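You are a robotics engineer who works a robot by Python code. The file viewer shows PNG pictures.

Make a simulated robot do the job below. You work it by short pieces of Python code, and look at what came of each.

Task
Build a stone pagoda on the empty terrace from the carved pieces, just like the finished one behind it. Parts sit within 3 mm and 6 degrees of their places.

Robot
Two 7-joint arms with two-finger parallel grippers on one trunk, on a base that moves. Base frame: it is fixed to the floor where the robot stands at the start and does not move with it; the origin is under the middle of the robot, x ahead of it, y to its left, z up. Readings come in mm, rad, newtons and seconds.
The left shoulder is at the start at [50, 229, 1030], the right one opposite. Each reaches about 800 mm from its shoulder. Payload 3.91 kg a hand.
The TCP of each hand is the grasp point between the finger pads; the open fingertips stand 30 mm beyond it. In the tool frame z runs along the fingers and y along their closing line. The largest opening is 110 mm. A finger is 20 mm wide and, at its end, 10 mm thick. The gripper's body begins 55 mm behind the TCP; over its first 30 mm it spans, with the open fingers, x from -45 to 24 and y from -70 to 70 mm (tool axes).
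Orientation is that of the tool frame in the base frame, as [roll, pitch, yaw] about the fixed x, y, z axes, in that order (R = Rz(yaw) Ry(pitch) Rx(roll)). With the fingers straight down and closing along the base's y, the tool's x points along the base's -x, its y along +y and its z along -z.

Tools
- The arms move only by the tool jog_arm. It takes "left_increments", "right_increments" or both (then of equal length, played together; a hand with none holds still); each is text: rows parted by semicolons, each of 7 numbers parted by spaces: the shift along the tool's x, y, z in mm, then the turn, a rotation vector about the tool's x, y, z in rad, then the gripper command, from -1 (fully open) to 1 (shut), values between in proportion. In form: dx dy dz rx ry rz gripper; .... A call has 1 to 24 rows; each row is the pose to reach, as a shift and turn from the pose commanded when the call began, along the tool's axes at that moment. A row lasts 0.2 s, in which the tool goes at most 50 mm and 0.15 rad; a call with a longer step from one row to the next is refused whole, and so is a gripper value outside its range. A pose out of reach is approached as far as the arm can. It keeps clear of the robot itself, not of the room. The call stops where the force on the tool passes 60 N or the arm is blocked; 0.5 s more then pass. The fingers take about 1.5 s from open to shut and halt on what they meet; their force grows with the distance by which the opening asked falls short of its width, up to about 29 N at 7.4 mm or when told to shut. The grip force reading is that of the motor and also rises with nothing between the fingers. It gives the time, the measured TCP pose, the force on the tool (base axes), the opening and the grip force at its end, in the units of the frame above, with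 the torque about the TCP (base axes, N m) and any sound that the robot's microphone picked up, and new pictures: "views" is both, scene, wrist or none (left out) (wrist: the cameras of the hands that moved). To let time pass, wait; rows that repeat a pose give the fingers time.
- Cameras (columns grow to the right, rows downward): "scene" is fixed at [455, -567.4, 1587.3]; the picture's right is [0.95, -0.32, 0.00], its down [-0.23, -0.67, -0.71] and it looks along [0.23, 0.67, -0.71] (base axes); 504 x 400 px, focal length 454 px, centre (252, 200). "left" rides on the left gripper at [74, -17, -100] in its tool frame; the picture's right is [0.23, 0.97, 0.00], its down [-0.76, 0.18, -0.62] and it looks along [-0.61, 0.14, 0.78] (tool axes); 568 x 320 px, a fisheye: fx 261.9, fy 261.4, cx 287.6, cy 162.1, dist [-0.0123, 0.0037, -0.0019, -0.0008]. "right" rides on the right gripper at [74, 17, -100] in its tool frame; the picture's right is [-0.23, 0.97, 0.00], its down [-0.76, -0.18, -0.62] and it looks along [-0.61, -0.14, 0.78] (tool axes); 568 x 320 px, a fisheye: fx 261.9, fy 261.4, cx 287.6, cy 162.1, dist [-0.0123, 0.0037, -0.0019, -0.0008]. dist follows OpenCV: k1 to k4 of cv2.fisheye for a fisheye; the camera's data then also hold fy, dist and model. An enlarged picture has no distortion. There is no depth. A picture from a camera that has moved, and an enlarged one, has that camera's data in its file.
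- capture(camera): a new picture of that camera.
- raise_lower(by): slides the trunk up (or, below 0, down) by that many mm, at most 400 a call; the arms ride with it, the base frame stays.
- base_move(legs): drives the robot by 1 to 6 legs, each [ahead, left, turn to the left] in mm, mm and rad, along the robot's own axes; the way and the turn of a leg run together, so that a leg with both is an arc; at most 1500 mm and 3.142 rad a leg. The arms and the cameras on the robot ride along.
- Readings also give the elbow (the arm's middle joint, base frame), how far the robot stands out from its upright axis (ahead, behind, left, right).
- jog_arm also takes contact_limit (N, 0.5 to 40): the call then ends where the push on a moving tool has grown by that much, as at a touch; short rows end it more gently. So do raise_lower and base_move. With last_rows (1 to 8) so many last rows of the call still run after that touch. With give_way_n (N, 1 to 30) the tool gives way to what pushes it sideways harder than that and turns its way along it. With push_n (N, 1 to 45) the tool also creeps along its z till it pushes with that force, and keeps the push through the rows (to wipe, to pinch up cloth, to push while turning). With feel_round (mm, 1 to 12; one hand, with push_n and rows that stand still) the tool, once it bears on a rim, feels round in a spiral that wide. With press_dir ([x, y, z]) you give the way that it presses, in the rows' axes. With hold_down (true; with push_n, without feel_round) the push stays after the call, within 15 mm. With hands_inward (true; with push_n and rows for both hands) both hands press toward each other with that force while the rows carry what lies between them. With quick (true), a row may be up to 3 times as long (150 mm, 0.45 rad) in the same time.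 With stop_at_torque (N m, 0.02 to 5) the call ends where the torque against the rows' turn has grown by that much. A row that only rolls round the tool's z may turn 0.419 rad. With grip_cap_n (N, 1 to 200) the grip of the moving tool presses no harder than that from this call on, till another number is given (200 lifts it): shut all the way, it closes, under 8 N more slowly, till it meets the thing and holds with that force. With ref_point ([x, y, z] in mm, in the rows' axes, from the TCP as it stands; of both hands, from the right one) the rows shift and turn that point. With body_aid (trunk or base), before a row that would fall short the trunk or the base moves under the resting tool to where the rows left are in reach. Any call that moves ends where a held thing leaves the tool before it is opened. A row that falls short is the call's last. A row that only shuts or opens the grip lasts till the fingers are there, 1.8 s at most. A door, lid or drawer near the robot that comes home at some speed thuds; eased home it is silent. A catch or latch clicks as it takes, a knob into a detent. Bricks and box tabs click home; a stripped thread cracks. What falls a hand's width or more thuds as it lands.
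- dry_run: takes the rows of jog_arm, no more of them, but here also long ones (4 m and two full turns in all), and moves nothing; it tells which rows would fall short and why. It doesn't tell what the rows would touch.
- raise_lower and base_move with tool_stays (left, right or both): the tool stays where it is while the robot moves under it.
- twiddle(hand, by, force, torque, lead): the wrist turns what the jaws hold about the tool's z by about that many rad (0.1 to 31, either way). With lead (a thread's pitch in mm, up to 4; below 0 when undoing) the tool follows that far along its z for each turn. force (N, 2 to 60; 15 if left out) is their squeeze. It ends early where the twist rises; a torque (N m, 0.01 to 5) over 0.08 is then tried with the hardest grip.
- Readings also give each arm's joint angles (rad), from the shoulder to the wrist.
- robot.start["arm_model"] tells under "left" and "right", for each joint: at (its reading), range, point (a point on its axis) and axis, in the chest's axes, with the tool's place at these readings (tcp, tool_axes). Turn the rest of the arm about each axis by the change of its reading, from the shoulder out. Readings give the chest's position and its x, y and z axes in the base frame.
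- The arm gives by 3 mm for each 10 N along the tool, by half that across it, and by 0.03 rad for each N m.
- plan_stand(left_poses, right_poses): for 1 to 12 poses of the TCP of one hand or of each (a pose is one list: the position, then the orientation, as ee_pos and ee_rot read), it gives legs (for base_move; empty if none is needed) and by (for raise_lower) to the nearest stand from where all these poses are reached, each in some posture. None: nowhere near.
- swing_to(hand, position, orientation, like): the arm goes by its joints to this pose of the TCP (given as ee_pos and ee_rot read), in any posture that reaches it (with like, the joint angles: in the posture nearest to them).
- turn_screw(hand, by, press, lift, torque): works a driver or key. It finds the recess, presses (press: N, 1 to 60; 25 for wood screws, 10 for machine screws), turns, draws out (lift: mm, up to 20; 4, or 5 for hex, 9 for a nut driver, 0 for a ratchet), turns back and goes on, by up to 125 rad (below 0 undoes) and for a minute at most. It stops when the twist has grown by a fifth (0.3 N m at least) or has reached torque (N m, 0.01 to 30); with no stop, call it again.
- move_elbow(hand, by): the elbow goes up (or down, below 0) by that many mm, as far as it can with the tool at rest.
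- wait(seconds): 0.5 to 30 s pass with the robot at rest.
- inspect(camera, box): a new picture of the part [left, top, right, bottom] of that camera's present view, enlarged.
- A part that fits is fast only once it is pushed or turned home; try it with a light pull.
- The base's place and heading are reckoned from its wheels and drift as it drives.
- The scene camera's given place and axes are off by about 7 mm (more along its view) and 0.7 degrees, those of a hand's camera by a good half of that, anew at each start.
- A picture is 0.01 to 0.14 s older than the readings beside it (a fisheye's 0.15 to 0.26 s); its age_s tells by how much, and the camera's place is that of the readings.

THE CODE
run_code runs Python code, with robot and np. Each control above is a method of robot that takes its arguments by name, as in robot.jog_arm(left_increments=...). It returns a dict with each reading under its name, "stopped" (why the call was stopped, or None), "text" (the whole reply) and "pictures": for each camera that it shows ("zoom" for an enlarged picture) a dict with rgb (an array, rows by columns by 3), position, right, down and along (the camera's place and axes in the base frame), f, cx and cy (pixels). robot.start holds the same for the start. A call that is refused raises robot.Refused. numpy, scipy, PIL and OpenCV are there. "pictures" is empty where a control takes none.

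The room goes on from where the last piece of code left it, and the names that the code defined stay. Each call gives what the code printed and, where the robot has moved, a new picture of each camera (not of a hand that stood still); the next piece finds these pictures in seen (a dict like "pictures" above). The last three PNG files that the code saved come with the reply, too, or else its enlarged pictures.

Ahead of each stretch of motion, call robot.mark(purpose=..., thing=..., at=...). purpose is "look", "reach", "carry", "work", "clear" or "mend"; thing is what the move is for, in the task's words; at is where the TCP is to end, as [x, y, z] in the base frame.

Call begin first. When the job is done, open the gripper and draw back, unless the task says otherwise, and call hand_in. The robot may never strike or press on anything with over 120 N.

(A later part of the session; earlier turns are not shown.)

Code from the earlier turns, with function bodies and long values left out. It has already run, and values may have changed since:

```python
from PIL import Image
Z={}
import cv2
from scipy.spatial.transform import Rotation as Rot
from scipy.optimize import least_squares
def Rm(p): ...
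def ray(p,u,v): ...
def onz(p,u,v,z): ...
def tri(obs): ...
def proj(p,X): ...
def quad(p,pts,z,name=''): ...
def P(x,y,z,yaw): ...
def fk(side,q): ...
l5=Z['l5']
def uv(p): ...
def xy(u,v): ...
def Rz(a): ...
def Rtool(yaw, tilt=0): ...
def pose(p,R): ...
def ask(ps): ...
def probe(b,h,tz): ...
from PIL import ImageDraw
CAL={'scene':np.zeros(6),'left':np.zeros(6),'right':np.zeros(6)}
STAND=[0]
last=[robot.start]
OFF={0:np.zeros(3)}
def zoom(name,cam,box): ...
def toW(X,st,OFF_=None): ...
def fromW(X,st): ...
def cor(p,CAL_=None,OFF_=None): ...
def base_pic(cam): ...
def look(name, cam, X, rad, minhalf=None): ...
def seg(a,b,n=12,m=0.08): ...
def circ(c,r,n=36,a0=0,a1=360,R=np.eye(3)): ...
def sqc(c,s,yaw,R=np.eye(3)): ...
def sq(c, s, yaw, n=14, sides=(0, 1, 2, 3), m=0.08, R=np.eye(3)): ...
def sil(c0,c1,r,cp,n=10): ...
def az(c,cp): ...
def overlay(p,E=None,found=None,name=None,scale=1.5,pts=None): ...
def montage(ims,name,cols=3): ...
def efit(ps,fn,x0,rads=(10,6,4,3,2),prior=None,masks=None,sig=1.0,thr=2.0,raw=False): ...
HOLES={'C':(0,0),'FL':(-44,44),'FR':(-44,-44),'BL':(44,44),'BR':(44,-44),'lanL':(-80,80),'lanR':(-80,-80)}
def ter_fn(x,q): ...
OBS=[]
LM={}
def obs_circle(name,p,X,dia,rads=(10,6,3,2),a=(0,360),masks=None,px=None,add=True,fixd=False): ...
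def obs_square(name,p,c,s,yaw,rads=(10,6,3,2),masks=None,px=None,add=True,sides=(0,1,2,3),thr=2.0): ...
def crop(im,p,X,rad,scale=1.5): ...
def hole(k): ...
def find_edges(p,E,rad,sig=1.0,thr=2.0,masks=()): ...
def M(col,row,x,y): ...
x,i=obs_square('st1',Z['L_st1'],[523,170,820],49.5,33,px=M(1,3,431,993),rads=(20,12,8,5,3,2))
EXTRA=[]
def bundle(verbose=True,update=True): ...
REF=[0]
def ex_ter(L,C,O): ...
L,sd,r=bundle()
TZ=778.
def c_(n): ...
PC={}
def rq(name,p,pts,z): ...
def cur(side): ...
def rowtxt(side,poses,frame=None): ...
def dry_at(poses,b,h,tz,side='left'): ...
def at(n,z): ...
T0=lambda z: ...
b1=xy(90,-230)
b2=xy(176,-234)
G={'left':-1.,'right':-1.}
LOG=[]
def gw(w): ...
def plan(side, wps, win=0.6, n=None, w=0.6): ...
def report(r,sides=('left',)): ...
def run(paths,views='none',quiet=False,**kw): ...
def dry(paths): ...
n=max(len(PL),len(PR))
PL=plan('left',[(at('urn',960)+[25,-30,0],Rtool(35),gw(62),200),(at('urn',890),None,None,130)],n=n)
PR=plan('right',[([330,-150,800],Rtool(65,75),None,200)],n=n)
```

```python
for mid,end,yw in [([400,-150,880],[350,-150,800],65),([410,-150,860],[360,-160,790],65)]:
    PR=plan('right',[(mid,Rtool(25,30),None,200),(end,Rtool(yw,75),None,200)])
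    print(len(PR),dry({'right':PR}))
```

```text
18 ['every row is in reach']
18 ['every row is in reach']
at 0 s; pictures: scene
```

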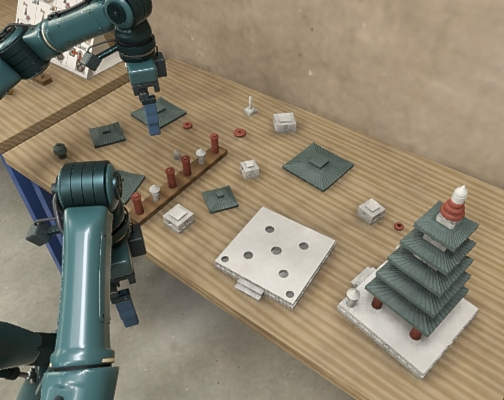

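```python
PR=plan('right',[([400,-150,880],Rtool(25,30),None,200),([350,-150,800],Rtool(65,75),None,200)])
PL=plan('left',[(at('urn',960)+[25,-30,0],Rtool(35),gw(62),200),(at('urn',890),None,None,130)],n=len(PR))
robot.mark(purpose='reach',thing='urn for the middle of the terrace',at=[273,509,822])
r=run({'left':PL,'right':PR})
print(PL[-1][0],PR[-1][0])
```

```text
left t 4.1 pos [272.1 509.2 890. ] yaw 35.10 zaxis [0.001, -0.0049, -1.0] F [-0.7, 0.4, -0.6] T [-0.01, -0.01, -0.04] w 62.2 gf 0.1
   q [2.054, 1.878, -1.766, 2.007, 1.557, -1.871, 0.754] elbow [-16.0, 527.2, 992.9] chest [-0.5, 0.2, 1029.2]
right t 4.1 pos [ 349.5 -149.2  800.9] yaw 64.90 zaxis [0.4089, 0.8748, -0.2598] F [0.5, 0.7, 0.3] T [-0.01, -0.01, -0.02] w 109.9 gf 0.1
   q [1.41, 1.354, -2.138, 2.248, -2.419, -0.267, -2.855] elbow [129.1, -526.9, 1008.2] chest [-0.5, 0.2, 1029.2]
    ["left joints allow a turn about the tool's z of: [3.665, -2.094]", "right joints allow a turn about the tool's z of: [6.109, -0.524]"]
[272.61 509.21 890.  ] [ 350. -150.  800.]
at 4 s; pictures: scene, right, left
```

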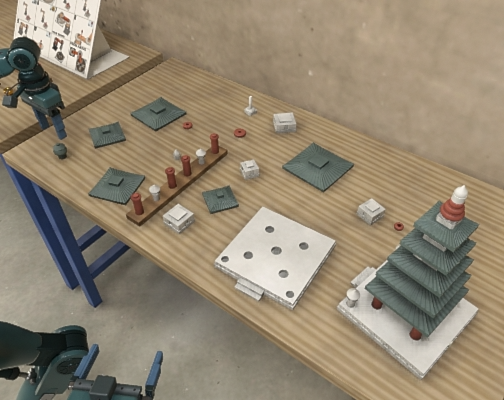

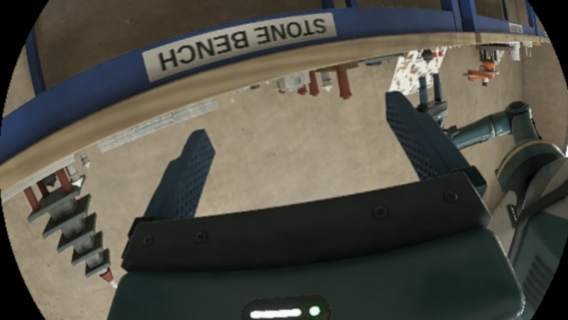

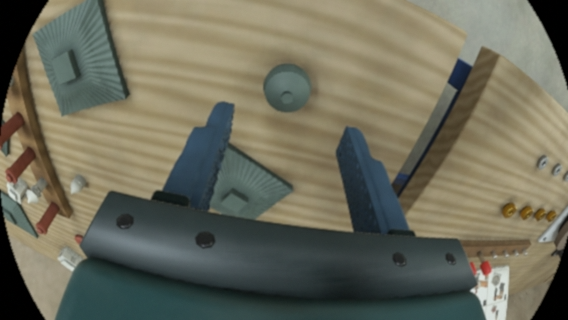

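```python
look('L_urn','left',at('urn',805),32)
zoom('R_mod1','right',[25,160,95,225])
zoom('R_mod2','right',[45,205,125,295])
```

```text
at 4 s; pictures: 392_zoom.png, 393_zoom.png, 394_zoom.png
```

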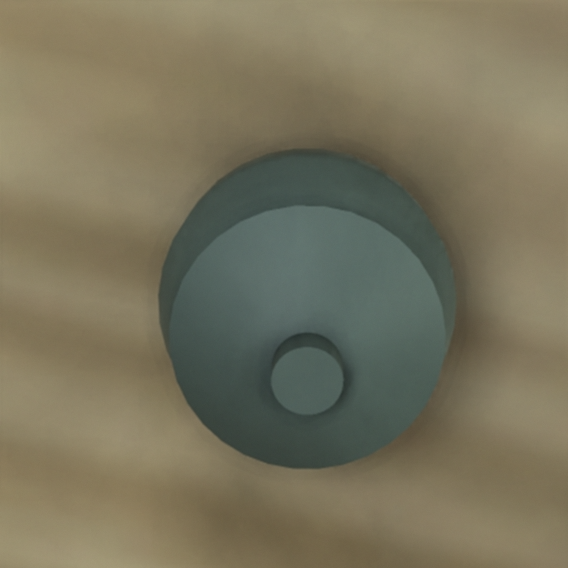

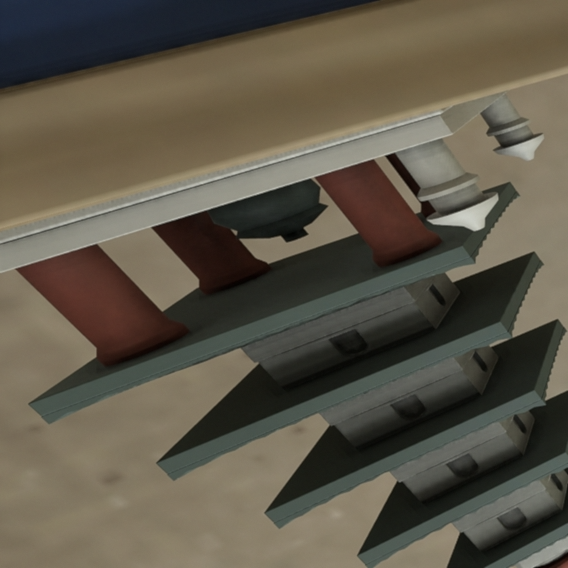

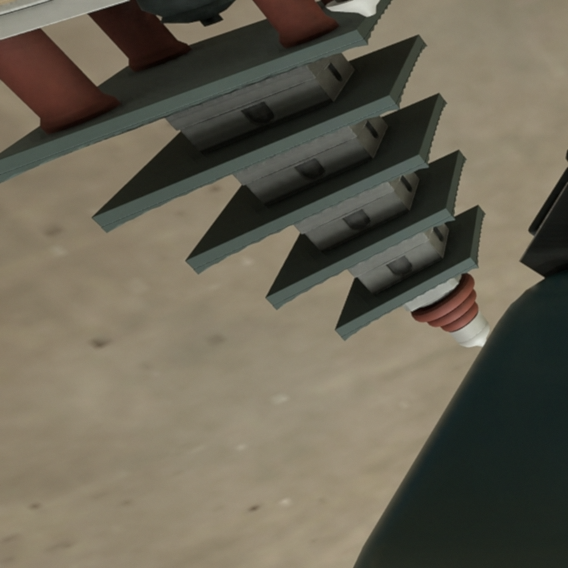

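```python
def tool_pts(side,P):
    p,R=cur(side); return toW(p+np.array(P,float)@R.T,STAND[0])
def tool_seg(side,a,b,n=20):
    A=tool_pts(side,[a,b]); return seg(A[0],A[1],n,0)
w=last[0]['left_gripper_width']/2
for n,s in [('L_f3',1),('L_f4',-1)]:
    p=look(n,'left',tool_pts('left',[0,s*(w+3),15]),22)
    E=np.vstack([tool_seg('left',[a,s*w,30],[a,s*w,-30],31) for a in(-10,10)]+[tool_seg('left',[-10,s*w,30],[10,s*w,30],11)])
    overlay(cor(p),E,name=n+'.png')
p=zoom('R_rack','right',[270,55,360,110]); Image.fromarray(p['rgb'][::-1,::-1]).save('rack.png')
```

```text
at 4 s; pictures: L_f3.png, L_f4.png, rack.png
```

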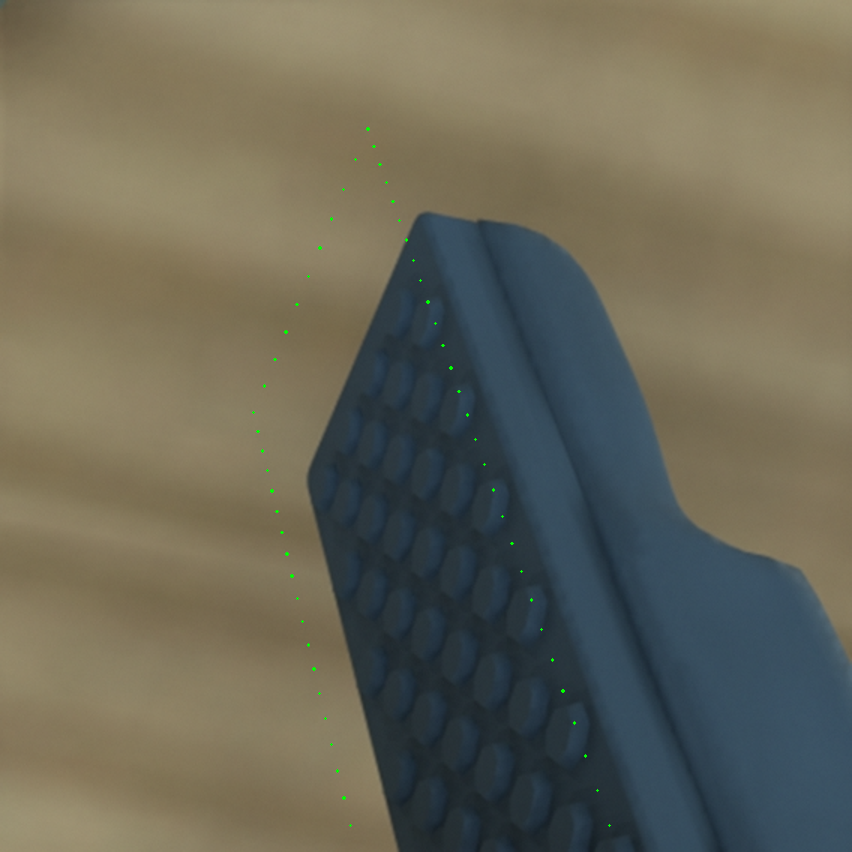

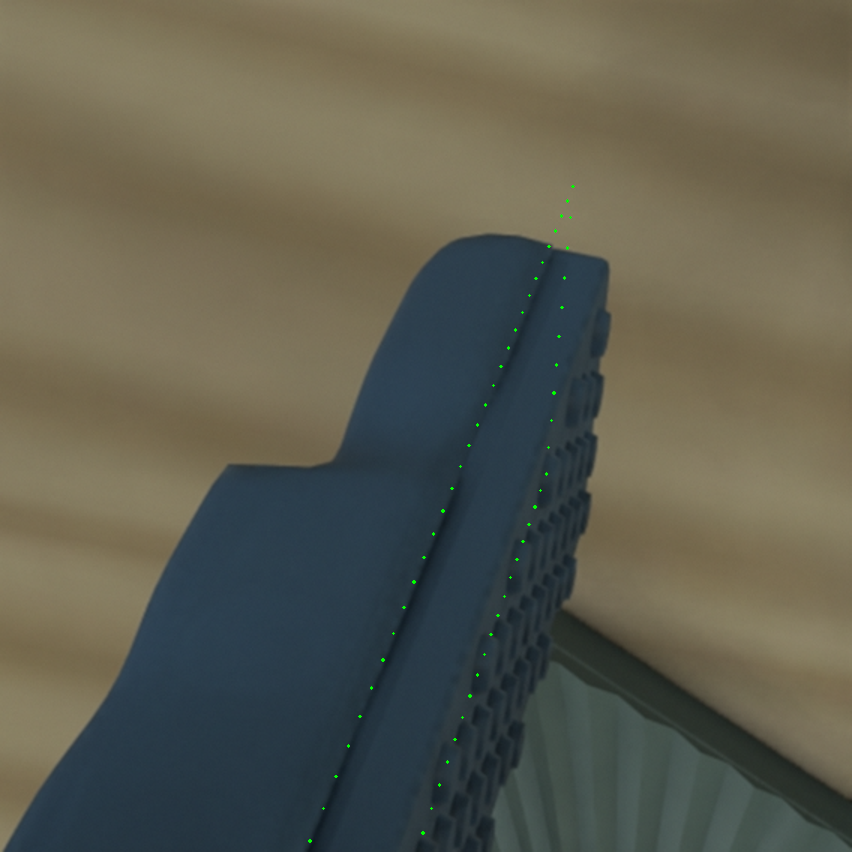

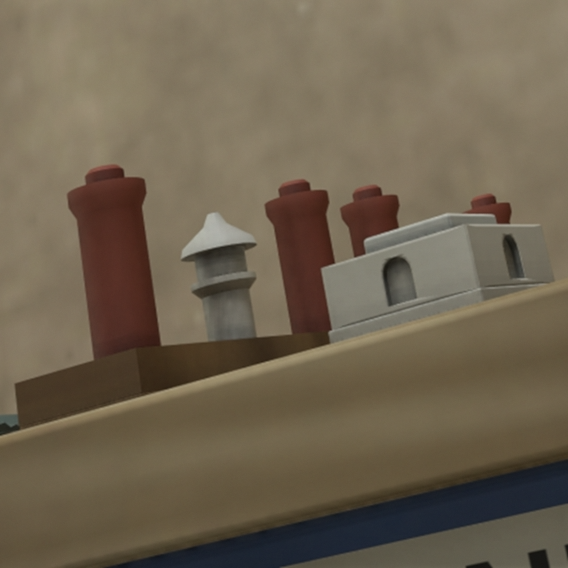

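```python
for n in ['L_f1','L_f2']: Z[n]['w']=110.
for n in ['L_f3','L_f4']: Z[n]['w']=62.2
FOBS=[(Z['L_f1'],1,1,365,246),(Z['L_f1'],1,-1,259,441),(Z['L_f2'],-1,1,560,324),(Z['L_f2'],-1,-1,563,524),(Z['L_f3'],1,1,419,210),(Z['L_f3'],1,-1,305,478),(Z['L_f4'],-1,1,610,261)]
def fing_res(f,C,O):
    r=[]
    for p,s,sx,u,v in FOBS:
        q=cor(p,C,O); R=Rot.from_euler('xyz',p['tool'][1]).as_matrix(); X=toW(p['tool'][0]+R@np.array([sx*f[0],s*(p['w']/2+f[1]),f[2]]),p['stand'],O)
        o,d=ray(q,u/1.5,v/1.5); e1=np.cross(d,q['down']); e1/=np.linalg.norm(e1); e2=np.cross(d,e1); r+=[(X-o)@e1/0.15,(X-o)@e2/0.15]
    return np.array(r+[(f[0]-10)/0.5,(f[1]-0.3)/0.7,(f[2]-29)/3])
FING=[np.array([10,0.3,28.])]
def ex_fing(L,C,O):
    f=FING[0]; r0=fing_res(f,C,O); J=np.stack([fing_res(f+e,C,O)-r0 for e in np.eye(3)],1); d=np.linalg.lstsq(J,-r0,rcond=None)[0]; ex_fing.f=f+d; return r0+J@d
EXTRA.append(ex_fing)
OBS[:]=[o for o in OBS if o[0]!='urnknob']
x,i=obs_circle('urnknob',Z['L_urn'],[273,509,824],8,px=(307,380),rads=(6,4,3,2)); print(x,i['med']); ims=[i['ims'][0]]
x,i=obs_circle('urnlid',Z['L_urn'],[273,509,815],32,px=(307,336),rads=(10,6,4,3,2)); print(x,i['med']); ims.append(i['ims'][0])
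x,i=obs_circle('urnknob',Z['u1'],[273,509,824],8,px=(223,110),rads=(4,3,2),sig=1) if 0 else obs_circle('urnknob',Z['u1'],[273,509,824],8,px=(223,110),rads=(4,3,2)); print(x,i['med']); ims.append(i['ims'][0])
x,i=obs_circle('urnlid',Z['u1'],[273,509,815],32,px=(237,151),rads=(6,4,3,2)); print(x,i['med']); ims.append(i['ims'][0])
montage([m.resize((m.width//2,m.height//2)) for m in ims],'m.png',4)
ims=[]
for n,cam,X,rad in [('S_roofE','scene',PC['roofE'],75),('L2_roofE','left',PC['roofE'],85)]:
    look(n,cam,X,rad); Image.fromarray(Z[n]['rgb']).save(n+'.png')
```

```text
[271.72 512.08   8.12] 0.06
[271.38 511.75  32.21] 0.17
[272.95 509.97   7.95] 0.13
[273.21 508.46  31.97] 0.1
at 4 s; pictures: m.png, S_roofE.png, L2_roofE.png
```

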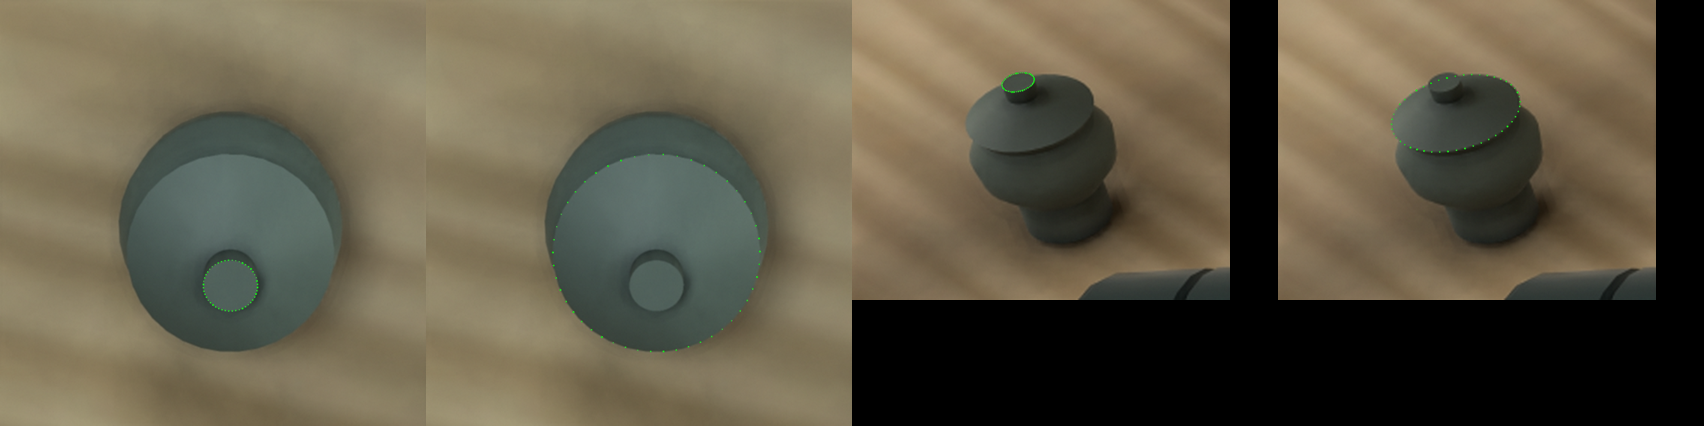

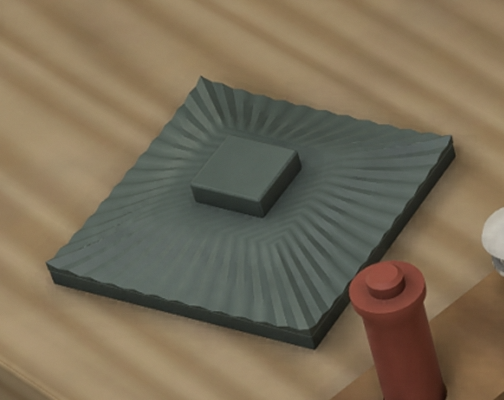

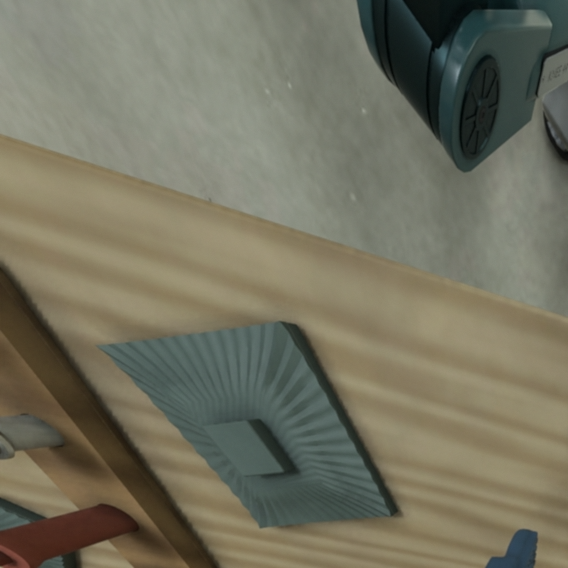

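```python
def addpt(n,lst,sg=1.2):
    for p,u,v in lst: OBS.append((n,p,u,v,sg))
    if n not in LM: LM[n]=tri([(cor(p),u,v) for p,u,v in lst])[0]
a,b,c=Z['S_roofE'],Z['L2_roofE'],Z['L_roofE']
addpt('E0',[(a,46,263),(b,281,322)]); addpt('E1',[(a,202,76),(b,391,516),(c,517,179)]); addpt('E2',[(a,453,135),(b,260,528),(c,194,429)]); addpt('E3',[(a,312,331),(b,97,347),(c,28,125)])
m=Z['R_mod2']
for n,u,v in [('m1',367,44),('m2',395,110),('m3',425,168),('m4',451,221),('m5',477,267),('m5b',484,211)]: addpt(n,[(m,u,v)],2.)
ims=[]
for n,nm,px in [('pil1','S_pil1',M(0,1,127,380)),('pil1','L_pil1',M(1,1,427,336)),('pil2','S_pil2',M(3,1,985,377)),('pil2','L_pil2',M(4,1,1270,430)),('pil4','S_pil4',M(0,2,131,661)),('pil4','L_pil4',M(1,2,420,693))]:
    x,i=obs_circle(n,Z[nm],at(n,851),10,px=px,rads=(4,3,2),fixd=True); print(nm,x,i['med'],i['n']); ims.append(crop(i['ims'][0],Z[nm],[x[0],x[1],851],150))
montage(ims,'m.png',6)
rk=Z['R_rack']
for n,u,v in [('pil1',103,167),('pil2',294,182),('pil4',483,196)]: addpt(n,[(rk,568-u,568-v)],1.5)
EXTRA.append(lambda L,C,O:[(L['E%d'%k][2]-L['E0'][2])/0.3 for k in(1,2,3)]+[(L[k][2]-L['pil1'][2])/0.2 for k in('pil2','pil4')]+list((L['urnknob']-L['urnlid'])[:2]/0.1))
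L,sd,r=bundle(); print('finger',ex_fing.f)
for n in L: print(n,L[n],sd[n])
print(np.linalg.norm(L['hFL']-L['hBL']))
```

```text
S_pil1 [441.16 221.57  10.  ] 0.74 [35]
L_pil1 [440.   219.28  10.  ] 0.48 [24]
S_pil2 [534.12 285.54  10.  ] 0.3 [27]
L_pil2 [533.09 284.28  10.  ] 0.45 [22]
S_pil4 [672.03 379.49  10.  ] 0.3 [23]
L_pil4 [670.61 380.09  10.  ] 0.37 [21]
scene [-3.13  3.53  8.66] [-0.32  0.03 -0.04] +- [2.34 1.97 3.24] [0.11 0.12 0.09]
left [-0.65 -3.36  0.8 ] [-0.01  0.16  0.4 ] +- [0.31 0.97 1.17] [0.13 0.1  0.06]
right [-4.76  0.25 -4.68] [-0.02  0.32 -0.07] +- [0.97 1.32 0.9 ] [0.11 0.09 0.06]
cost 45.6 n 66 rms mm 0.35
  worst m5b right 0 [-0.18 -2.17]
  worst m5b left 0 [-1.31  0.18]
  worst pil4 scene 0 [1.11 0.22]
  worst m2 right 0 [-0.83  0.26]
  worst m5 left 0 [-0.33 -0.77]
finger [ 9.62  1.02 29.26]
E0 [324.68 328.98 790.6 ] [0.78 0.95 1.37]
E1 [387.25 411.75 790.64] [0.74 0.82 1.39]
E2 [470.12 349.33 790.64] [0.79 0.77 1.39]
E3 [408.21 266.22 790.54] [0.71 0.63 1.38]
hBL [707.9   64.36 802.03] [1.3  0.64 1.24]
hBR [762.11  -4.6  802.03] [1.48 0.72 1.24]
hC [700.53   2.77 802.03] [1.28 0.64 1.24]
hFL [638.96  10.14 802.03] [1.1  0.57 1.24]
hFR [693.16 -58.83 802.03] [1.28 0.73 1.24]
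hlanL [588.57  16.15 802.03] [0.98 0.57 1.24]
hlanR [ 687.13 -109.21  802.03] [1.3  0.85 1.24]
m1 [ 808.53 -173.58  865.48] [1.86 1.32 1.73]
m2 [ 818.39 -178.88  910.79] [1.86 1.33 1.74]
m3 [ 828.77 -183.06  956.06] [1.84 1.33 1.75]
m4 [ 839.29 -186.97 1000.51] [1.86 1.36 1.8 ]
m5 [ 849.68 -190.66 1045.49] [1.86 1.37 1.84]
m5b [ 915.98 -161.67 1045.8 ] [2.13 1.42 1.95]
pil1 [436.63 216.52 855.04] [0.58 0.42 1.14]
pil2 [528.7  280.82 855.05] [0.69 0.57 1.14]
pil4 [665.07 375.71 854.96] [1.07 0.97 1.16]
ringL [758.08 447.67 791.68] [1.61 1.48 1.48]
ringM [623.68 530.99 791.69] [1.17 1.73 1.48]
st1 [520.54 169.22 808.88] [0.75 0.48 1.16]
st4 [732.01 280.26 808.91] [1.38 0.82 1.17]
urnknob [269.83 506.75 826.91] [0.49 0.55 1.83]
urnlid [269.82 506.75 816.95] [0.49 0.55 1.86]
87.70430564750946
at 4 s; pictures: m.png
```

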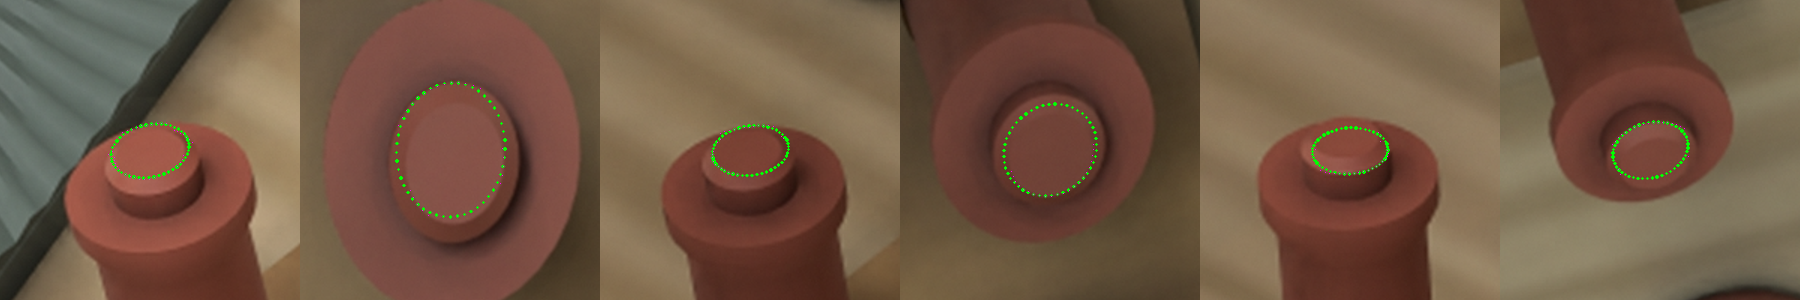

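```python
OBS[:]=[o for o in OBS if not o[0].startswith('pil') and not (o[0]=='m5b' and o[1]['cam']=='right')]
ims=[]
for n in('pil1','pil2','pil4'):
    LM[n]=LM[n]-[0,0,5]
    for nm in('S_'+n,'L_'+n):
        x,i=obs_circle(n,Z[nm],LM[n],24,rads=(6,4,3,2)); print(nm,x,i['med'],i['n']); ims.append(crop(i['ims'][0],Z[nm],[x[0],x[1],LM[n][2]],150))
montage(ims,'m.png',6)
for n,u,v in [('pil1',106.5,186.5),('pil2',297,197.5),('pil4',487,207)]: addpt(n,[(rk,568-u,568-v)],1.5)
L,sd,r=bundle(); print('finger',ex_fing.f)
for n in ['hC','pil1','pil4','urnknob','urnlid','ringL','st1','E0']: print(n,L[n],sd[n])
print(np.linalg.norm(L['hFL']-L['hBL']))
```

```text
S_pil1 [437.07 215.76  23.84] 0.14 [48]
L_pil1 [437.39 216.99  23.75] 0.1 [44]
S_pil2 [528.68 279.97  23.86] 0.07 [48]
L_pil2 [528.73 280.78  23.84] 0.11 [47]
S_pil4 [665.89 376.71  23.87] 0.13 [48]
L_pil4 [666.08 376.59  23.85] 0.12 [48]
scene [-1.34  1.38  6.74] [-0.44 -0.02  0.05] +- [2.28 1.87 3.16] [0.1  0.11 0.08]
left [-0.56 -3.08  0.49] [-0.03  0.13  0.37] +- [0.31 0.95 1.15] [0.13 0.1  0.06]
right [-4.94  0.71 -4.83] [ 0.    0.29 -0.07] +- [0.97 1.31 0.89] [0.11 0.09 0.06]
cost 38.1 n 65 rms mm 0.22
  worst m5 left 0 [-0.45 -0.99]
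  worst m5 right 0 [ 0.03 -0.64]
  worst m2 right 0 [-0.55  0.16]
  worst E3 left 0 [0.55 0.4 ]
  worst E1 scene 0 [ 0.1  -0.54]
finger [ 9.61  0.98 28.74]
hC [701.34   2.28 801.97] [1.25 0.64 1.23]
pil1 [437.55 216.94 849.38] [0.57 0.42 1.1 ]
pil4 [666.96 377.03 849.41] [1.06 0.95 1.12]
urnknob [269.92 506.79 827.39] [0.48 0.54 1.76]
urnlid [269.92 506.8  817.43] [0.48 0.53 1.79]
ringL [759.26 448.28 790.88] [1.57 1.47 1.45]
st1 [520.97 169.1  808.64] [0.72 0.47 1.14]
E0 [324.91 329.05 791.01] [0.77 0.95 1.34]
87.90905663297505
at 4 s; pictures: m.png
```

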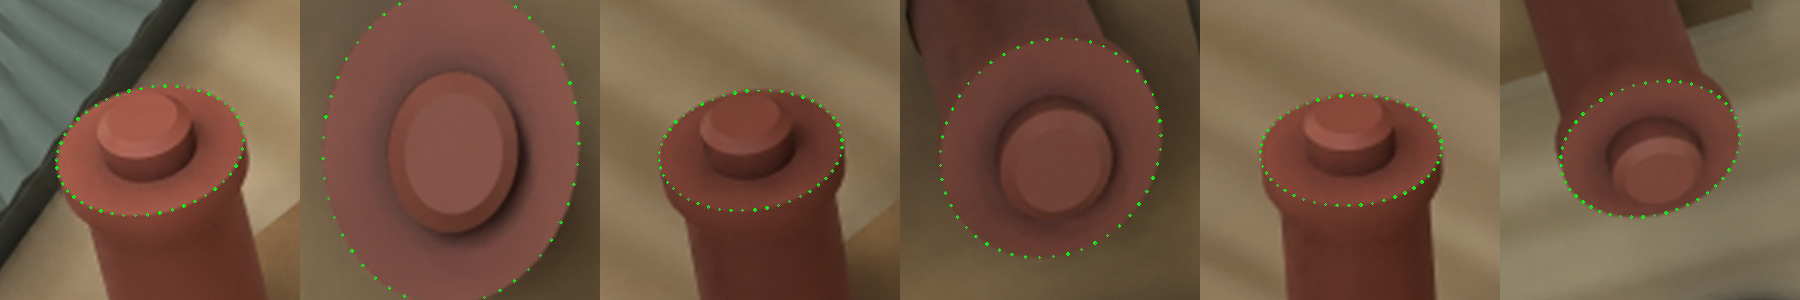

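```python
c=LM['urnlid'].copy(); u1=Z['u1']
def fn(x,q):
    a0=az(c,q['position']); return circ([c[0],c[1],x[0]],x[1]/2,30,a0-75,a0+75)
x,i=efit(u1,fn,[781.5,22],rads=(8,5,3,2),prior=[5,1],thr=1); print('foot',x,i['med'])
q=cor(u1); E=np.vstack([circ([c[0],c[1],z],r,60) for z,r in[(x[0],x[1]/2),(804,18),(810,18)]])
montage([i['ims'][0],overlay(q,E)],'m.png')
def fn(x,q):
    a0=az(c,q['position']); return circ([c[0],c[1],x[0]],x[1]/2,40,a0-100,a0+100)
x,i=efit(Z['L_urn'],fn,[806,36],rads=(8,5,3,2),prior=[5,1],thr=1); print('belly',x,i['med']); i['ims'][0].save('o.png')
```

```text
foot [780.31  20.95] 0.26
belly [807.06  35.84] 0.45
at 4 s; pictures: m.png, o.png
```

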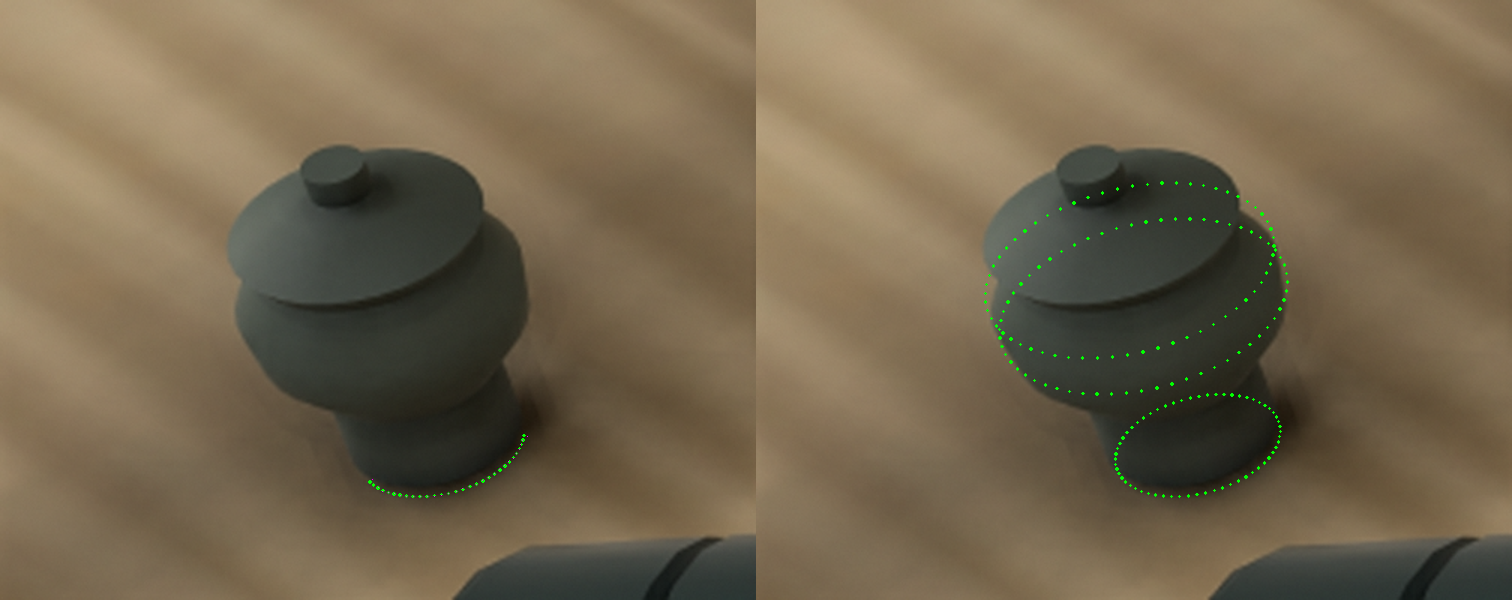

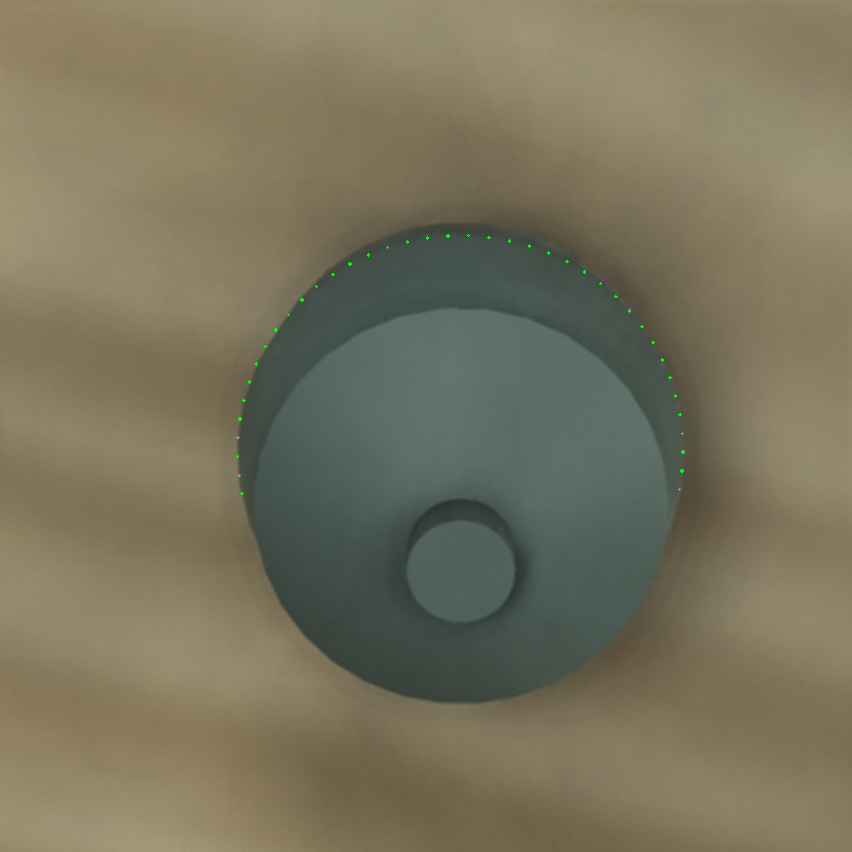

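```python
def grip(side,g,**kw):
    r=robot.jog_arm(**{side+'_increments':'0 0 0 0 0 0 %.4f'%g},views='none',**kw); last[0]=r; G[side]=g; LOG.append(r); report(r,(side,)); return r
tgt=np.array([c[0],c[1],825.5])
robot.mark(purpose='reach',thing='urn',at=tgt.tolist())
r=run({'left':plan('left',[(tgt+[0,0,25],Rtool(35),gw(52),90),(tgt,None,None,60)])})
print(tgt)
```

```text
left t 6.0 pos [270.  507.5 825.8] yaw 35.10 zaxis [0.0001, 0.0033, -1.0] F [0.4, -0.1, -0.2] T [-0.01, -0.03, 0.01] w 52.0 gf 0.0
   q [1.95, 1.92, -1.894, 2.035, 1.471, -1.658, 0.744] elbow [-28.2, 527.6, 990.3] chest [-0.5, 0.2, 1029.2]
    ["left joints allow a turn about the tool's z of: [3.665, -2.269]"]
[269.92 506.8  825.5 ]
at 6 s; pictures: scene, left
```

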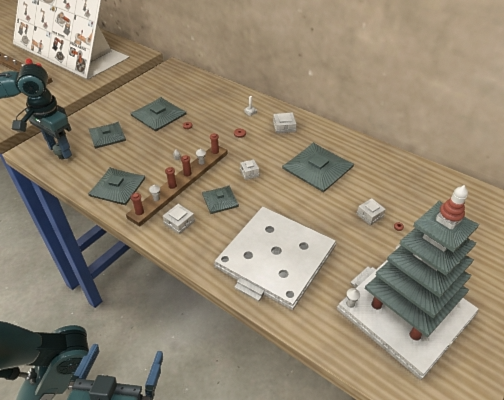

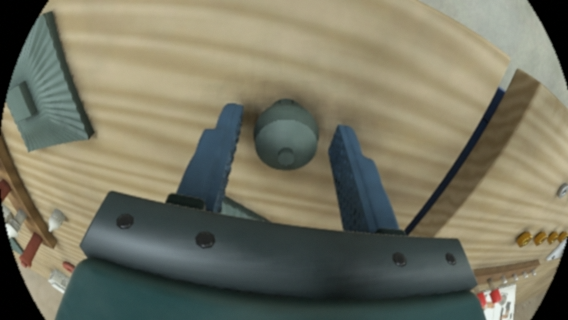

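```python
p=look('L_urn2','left',[c[0],c[1],808],28)
x,i=obs_circle('urnknob',p,LM['urnknob'],8,rads=(12,8,4,3,2)); print(x,i['med']); ims=[i['ims'][0]]
x,i=obs_circle('urnlid',p,LM['urnlid'],32,rads=(12,8,4,3,2)); print(x,i['med']); ims.append(i['ims'][0])
print(LM['urnknob'],LM['urnlid'])
r=grip('left',1.)
p=look('L_urn3','left',[c[0],c[1],808],28)
x,i=obs_circle('a',p,LM['urnknob'],8,rads=(12,8,4,3,2),add=False); print(x,i['med']); ims.append(i['ims'][0])
x,i=obs_circle('b',p,LM['urnlid'],32,rads=(12,8,4,3,2),add=False); print(x,i['med']); ims.append(i['ims'][0])
montage([m.resize((568,568)) for m in ims[1::2]],'m.png')
```

```text
[269.43 505.84   7.81] 0.07
[269.52 505.96  31.25] 0.19
[269.92 506.79 827.39] [269.92 506.8  817.43]
left t 6.8 pos [270.3 507.4 826. ] yaw 35.04 zaxis [0.001, 0.0038, -1.0] F [-0.4, 0.5, 0.0] T [0.04, 0.03, 0.03] w 34.6 gf 29.8
   q [1.95, 1.918, -1.894, 2.035, 1.471, -1.658, 0.744] elbow [-28.2, 527.6, 990.3] chest [-0.5, 0.2, 1029.2]
    ["left joints allow a turn about the tool's z of: [3.665, -2.269]"]
[269.23 507.34   7.93] 0.12
[269.29 507.28  31.72] 0.29
at 7 s; pictures: scene, left, m.png
```

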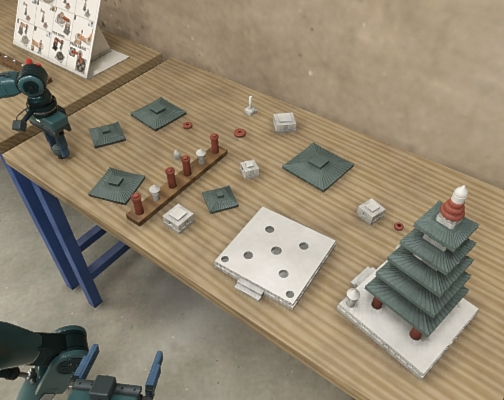

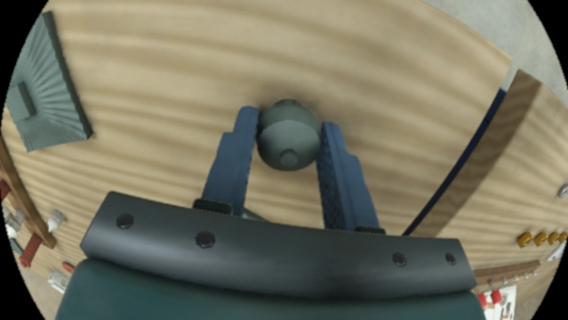

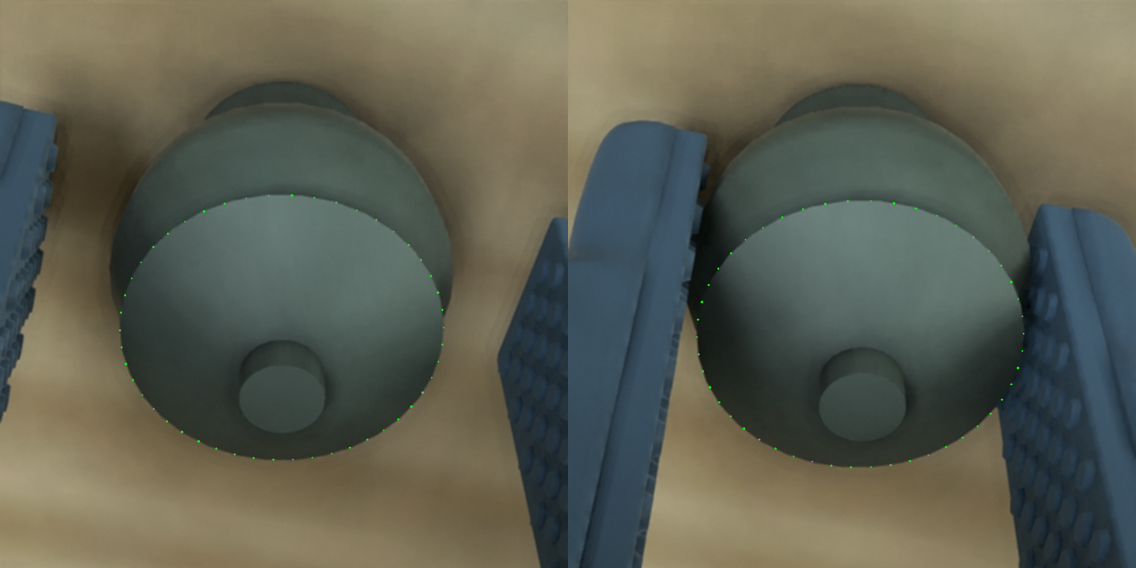

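```python
SOBS=[]  # (landmark, sizeclass, picture, ratio, rel sigma)
SIZE={}
def add_size(name,cls,p,X,d):
    q=cor(p); D=np.linalg.norm(np.array(X)-q['position']); px=d/D*q['f']
    SOBS.append((name,cls,p,d/D,np.hypot(0.35/px,0.0015)))
def ex_size(L,C,O):
    if not SOBS: return []
    e={};cache={}
    for k,(n,cls,p,ra,sg) in enumerate(SOBS):
        if id(p) not in cache: cache[id(p)]=cor(p,C,O)['position']
        e.setdefault(cls,[]).append((np.log(ra*np.linalg.norm(L[n]-cache[id(p)])),sg))
    r=[]
    for cls,v in e.items():
        v=np.array(v); m=(v[:,0]/v[:,1]**2).sum()/(1/v[:,1]**2).sum(); SIZE[cls]=round(float(np.exp(m)),2); r+=list((v[:,0]-m)/v[:,1])
    return r
EXTRA.append(ex_size)
for n,d,pics in [('urnlid',32,['L_urn','L_urn2','u1']),('pil1',24,['S_pil1','L_pil1']),('pil2',24,['S_pil2','L_pil2']),('pil4',24,['S_pil4','L_pil4']),('hFL',21,['ter2','l6']),('hFR',21,['ter2','l6'])]:
    for nm in pics:
        x,i=obs_circle(n,Z[nm],LM[n],d,rads=(10,6,4,3,2) if n=='urnlid' else (4,3,2),add=False); add_size(n,n[:2],Z[nm],[x[0],x[1],LM[n][2]],x[2]); print(n,nm,x,i['med'])
L,sd,r=bundle(); print('finger',ex_fing.f,SIZE)
for n in ['hC','pil1','urnknob','urnlid','ringL','st1','E0']: print(n,L[n],sd[n])
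print(np.linalg.norm(L['hFL']-L['hBL']))
for nm in ['L_urn2','L_urn3']: print(Z[nm]['f'],Z[nm]['cx'],Z[nm]['cy'],Z[nm]['position'],Z[nm]['along'].tolist())
robot.mark(purpose='carry',thing='urn',at=[701,2,860])
r=robot.raise_lower(by=110); last[0]=r; LOG.append(r); report(r,('left','right')); print(r['robot x, y, heading'],r['chest axes'],r['stands out'])
```

```text
urnlid L_urn [269.93 506.83  31.9 ] 0.17
urnlid L_urn2 [269.52 505.96  31.25] 0.19
urnlid u1 [269.8  506.59  31.92] 0.09
pil1 S_pil1 [437.57 216.91  23.9 ] 0.14
pil1 L_pil1 [437.58 216.93  23.81] 0.15
pil2 S_pil2 [529.48 280.98  23.92] 0.07
pil2 L_pil2 [529.21 280.94  23.92] 0.11
pil4 S_pil4 [666.98 377.21  23.9 ] 0.13
pil4 L_pil4 [666.91 377.02  23.92] 0.12
hFL ter2 [639.61   9.69  20.87] 0.04
hFL l6 [639.73   9.58  20.8 ] 0.04
hFR ter2 [693.85 -59.61  20.91] 0.06
hFR l6 [694.   -59.42  20.74] 0.06
scene [-3.27  0.42  6.74] [-0.5   0.1   0.01] +- [1.96 1.78 2.85] [0.09 0.1  0.08]
left [-0.24 -2.72  0.45] [0.   0.02 0.35] +- [0.26 0.94 1.14] [0.11 0.09 0.06]
right [-4.74  1.25 -4.63] [ 0.03  0.24 -0.08] +- [0.94 1.3  0.85] [0.11 0.09 0.06]
cost 49.9 n 67 rms mm 0.25
  worst m5 right 0 [-0.44 -0.93]
  worst m4 right 0 [-0.88  0.08]
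  worst m2 right 0 [-0.78 -0.13]
  worst m5 left 0 [-0.66 -0.77]
  worst E3 left 0 [0.09 0.65]
finger [ 9.58  0.87 28.22] {'ur': 32.04, 'pi': 23.89, 'hF': 20.83}
hC [701.26   1.75 802.62] [1.12 0.61 1.2 ]
pil1 [437.73 216.66 849.42] [0.54 0.39 1.08]
urnknob [270.64 507.44 825.54] [0.39 0.42 1.4 ]
urnlid [270.64 507.44 815.57] [0.39 0.41 1.38]
ringL [759.65 447.73 790.59] [1.48 1.35 1.43]
st1 [521.19 168.69 808.71] [0.68 0.42 1.14]
E0 [325.4  328.51 790.78] [0.74 0.92 1.31]
87.89479035528277
1346.5 287.9 414.6 [219.9 451.6 926.1] [0.4164, 0.4661, -0.7806]
1344.9 285.5 416.8 [220.1 451.6 926.2] [0.417, 0.4662, -0.7802]
left t 8.7 pos [270.  506.7 935.7] yaw 35.04 zaxis [0.001, 0.0038, -1.0] F [-0.8, 0.4, -0.3] T [0.01, 0.01, 0.01] w 34.6 gf 29.1
   q [1.957, 1.918, -1.899, 2.037, 1.47, -1.66, 0.745] elbow [-29.3, 530.2, 1102.3] chest [-0.1, 0.2, 1139.7]
right t 8.7 pos [ 350.9 -149.3  909.6] yaw 64.78 zaxis [0.4105, 0.8741, -0.2598] F [-0.1, 0.0, -0.4] T [-0.03, -0.03, 0.0] w 109.9 gf 0.0
   q [1.363, 1.36, -2.089, 2.248, -2.452, -0.26, -2.826] elbow [126.9, -526.9, 1114.8] chest [-0.1, 0.2, 1139.7]
[-2.1, -1.3, 0.003] [[1.0, 0.0, 0.0], [0.0, 1.0, -0.0001], [0.0, 0.0001, 1.0]] [423.0, 295.0, 581.0, 595.0]
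at 9 s; pictures: scene, right, left
```

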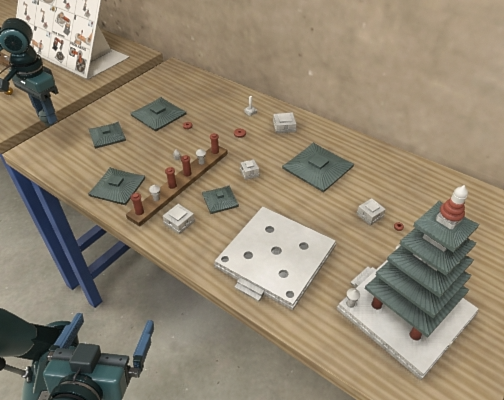

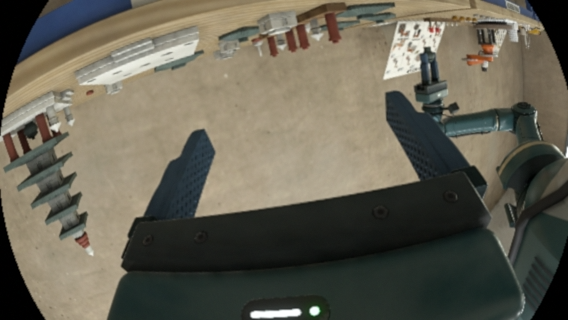

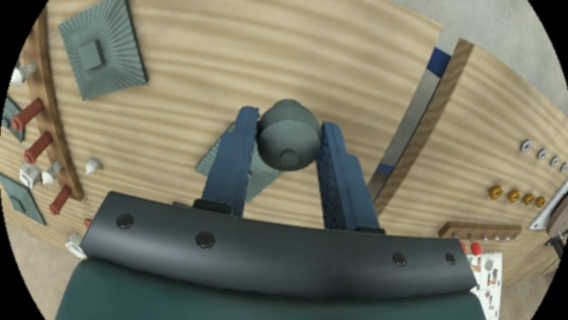

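```python
def upright(p,c,fov_mm,size=600):
    # re-aim an enlarged picture at world point c, with z up
    q=cor(p); o=q['position']; a=np.array(c,float)-o; D=np.linalg.norm(a); a/=D; rt=np.cross(a,[0,0,1.]); rt/=np.linalg.norm(rt); dn=np.cross(a,rt); f=size*D/fov_mm
    Rn=np.stack([rt,dn,a],1); K0=np.array([[q['f'],0,q['cx']-.5],[0,q['f'],q['cy']-.5],[0,0,1]]); K1=np.array([[f,0,size/2-.5],[0,f,size/2-.5],[0,0,1]])
    H=K0@Rm(q).T@Rn@np.linalg.inv(K1); rgb=cv2.warpPerspective(q['rgb'],H,(size,size),flags=cv2.INTER_CUBIC|cv2.WARP_INVERSE_MAP)
    return dict(rgb=rgb,position=o,right=rt,down=dn,along=a,f=f,cx=size/2,cy=size/2)
MC=np.array([898,-210,1085.])
def ruler(q,c,zs,name=None,dx=0):
    im=Image.fromarray(q['rgb']); d=ImageDraw.Draw(im)
    for z in zs:
        x,y=proj(q,np.array([c[0],c[1],z]))[0]; d.line([x+dx-6,y,x+dx+6,y],fill=(255,255,0)); d.text((x+dx+8,y-5),'%g'%z,fill=(255,255,0))
    if name: im.save(name)
    return im
p=look('R_mtop','right',MC,50); q1=upright(p,MC,110)
p=look('R_mbot','right',[898,-210,860],90); q2=upright(p,[898,-210,860],190)
sp=np.array([823,539,810.]); p=look('R_spire','right',sp,45); q3=upright(p,sp,100)
montage([ruler(q1,MC,range(1040,1135,10),dx=180),ruler(q2,MC,range(780,950,10),dx=0),ruler(q3,sp,range(780,850,10),dx=120)],'m.png')
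```

```text
at 9 s; pictures: m.png
```

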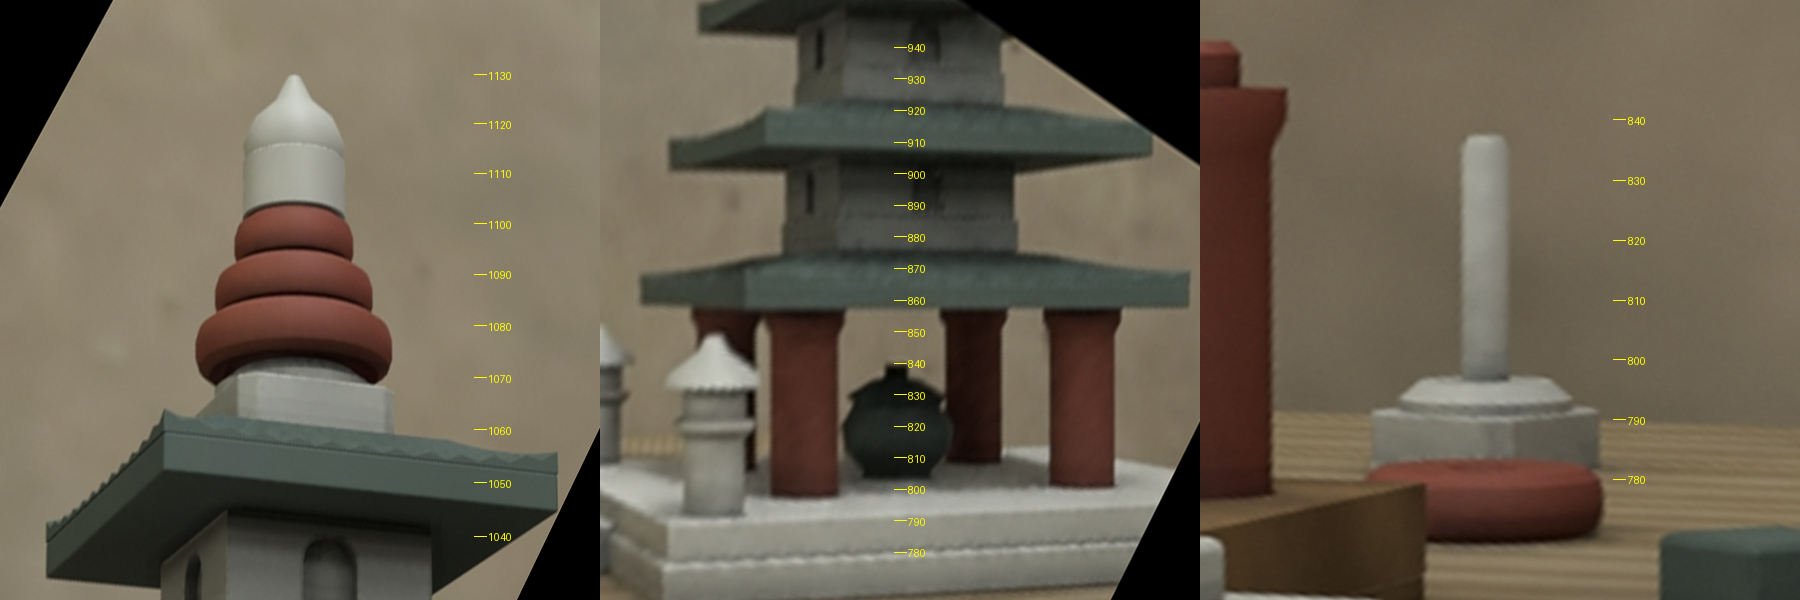

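```python
robot.mark(purpose='carry',thing='urn',at=[701,2,860])
r=robot.base_move(legs=[[207,-136,0]]); last[0]=r; LOG.append(r); report(r,('left','right')); print(r['robot x, y, heading'])
STAND[0]=1; OFF[1]=np.zeros(3)
```

```text
left t 10.8 pos [477.1 371.8 936.7] yaw 34.76 zaxis [0.0007, 0.0024, -1.0] F [-0.2, 0.2, -1.2] T [0.0, -0.03, 0.02] w 34.6 gf 29.0
   q [1.957, 1.92, -1.897, 2.037, 1.47, -1.662, 0.745] elbow [178.4, 392.9, 1100.5] chest [205.8, -135.0, 1141.2]
right t 10.8 pos [ 555.7 -286.2  909.2] yaw 64.67 zaxis [0.4125, 0.8737, -0.2578] F [-0.1, -0.4, 0.3] T [0.01, 0.04, -0.02] w 109.9 gf 0.2
   q [1.365, 1.36, -2.089, 2.248, -2.454, -0.26, -2.826] elbow [331.3, -662.5, 1113.2] chest [205.8, -135.0, 1141.2]
[205.4, -136.9, -0.001]
at 11 s; pictures: scene, right, left
```

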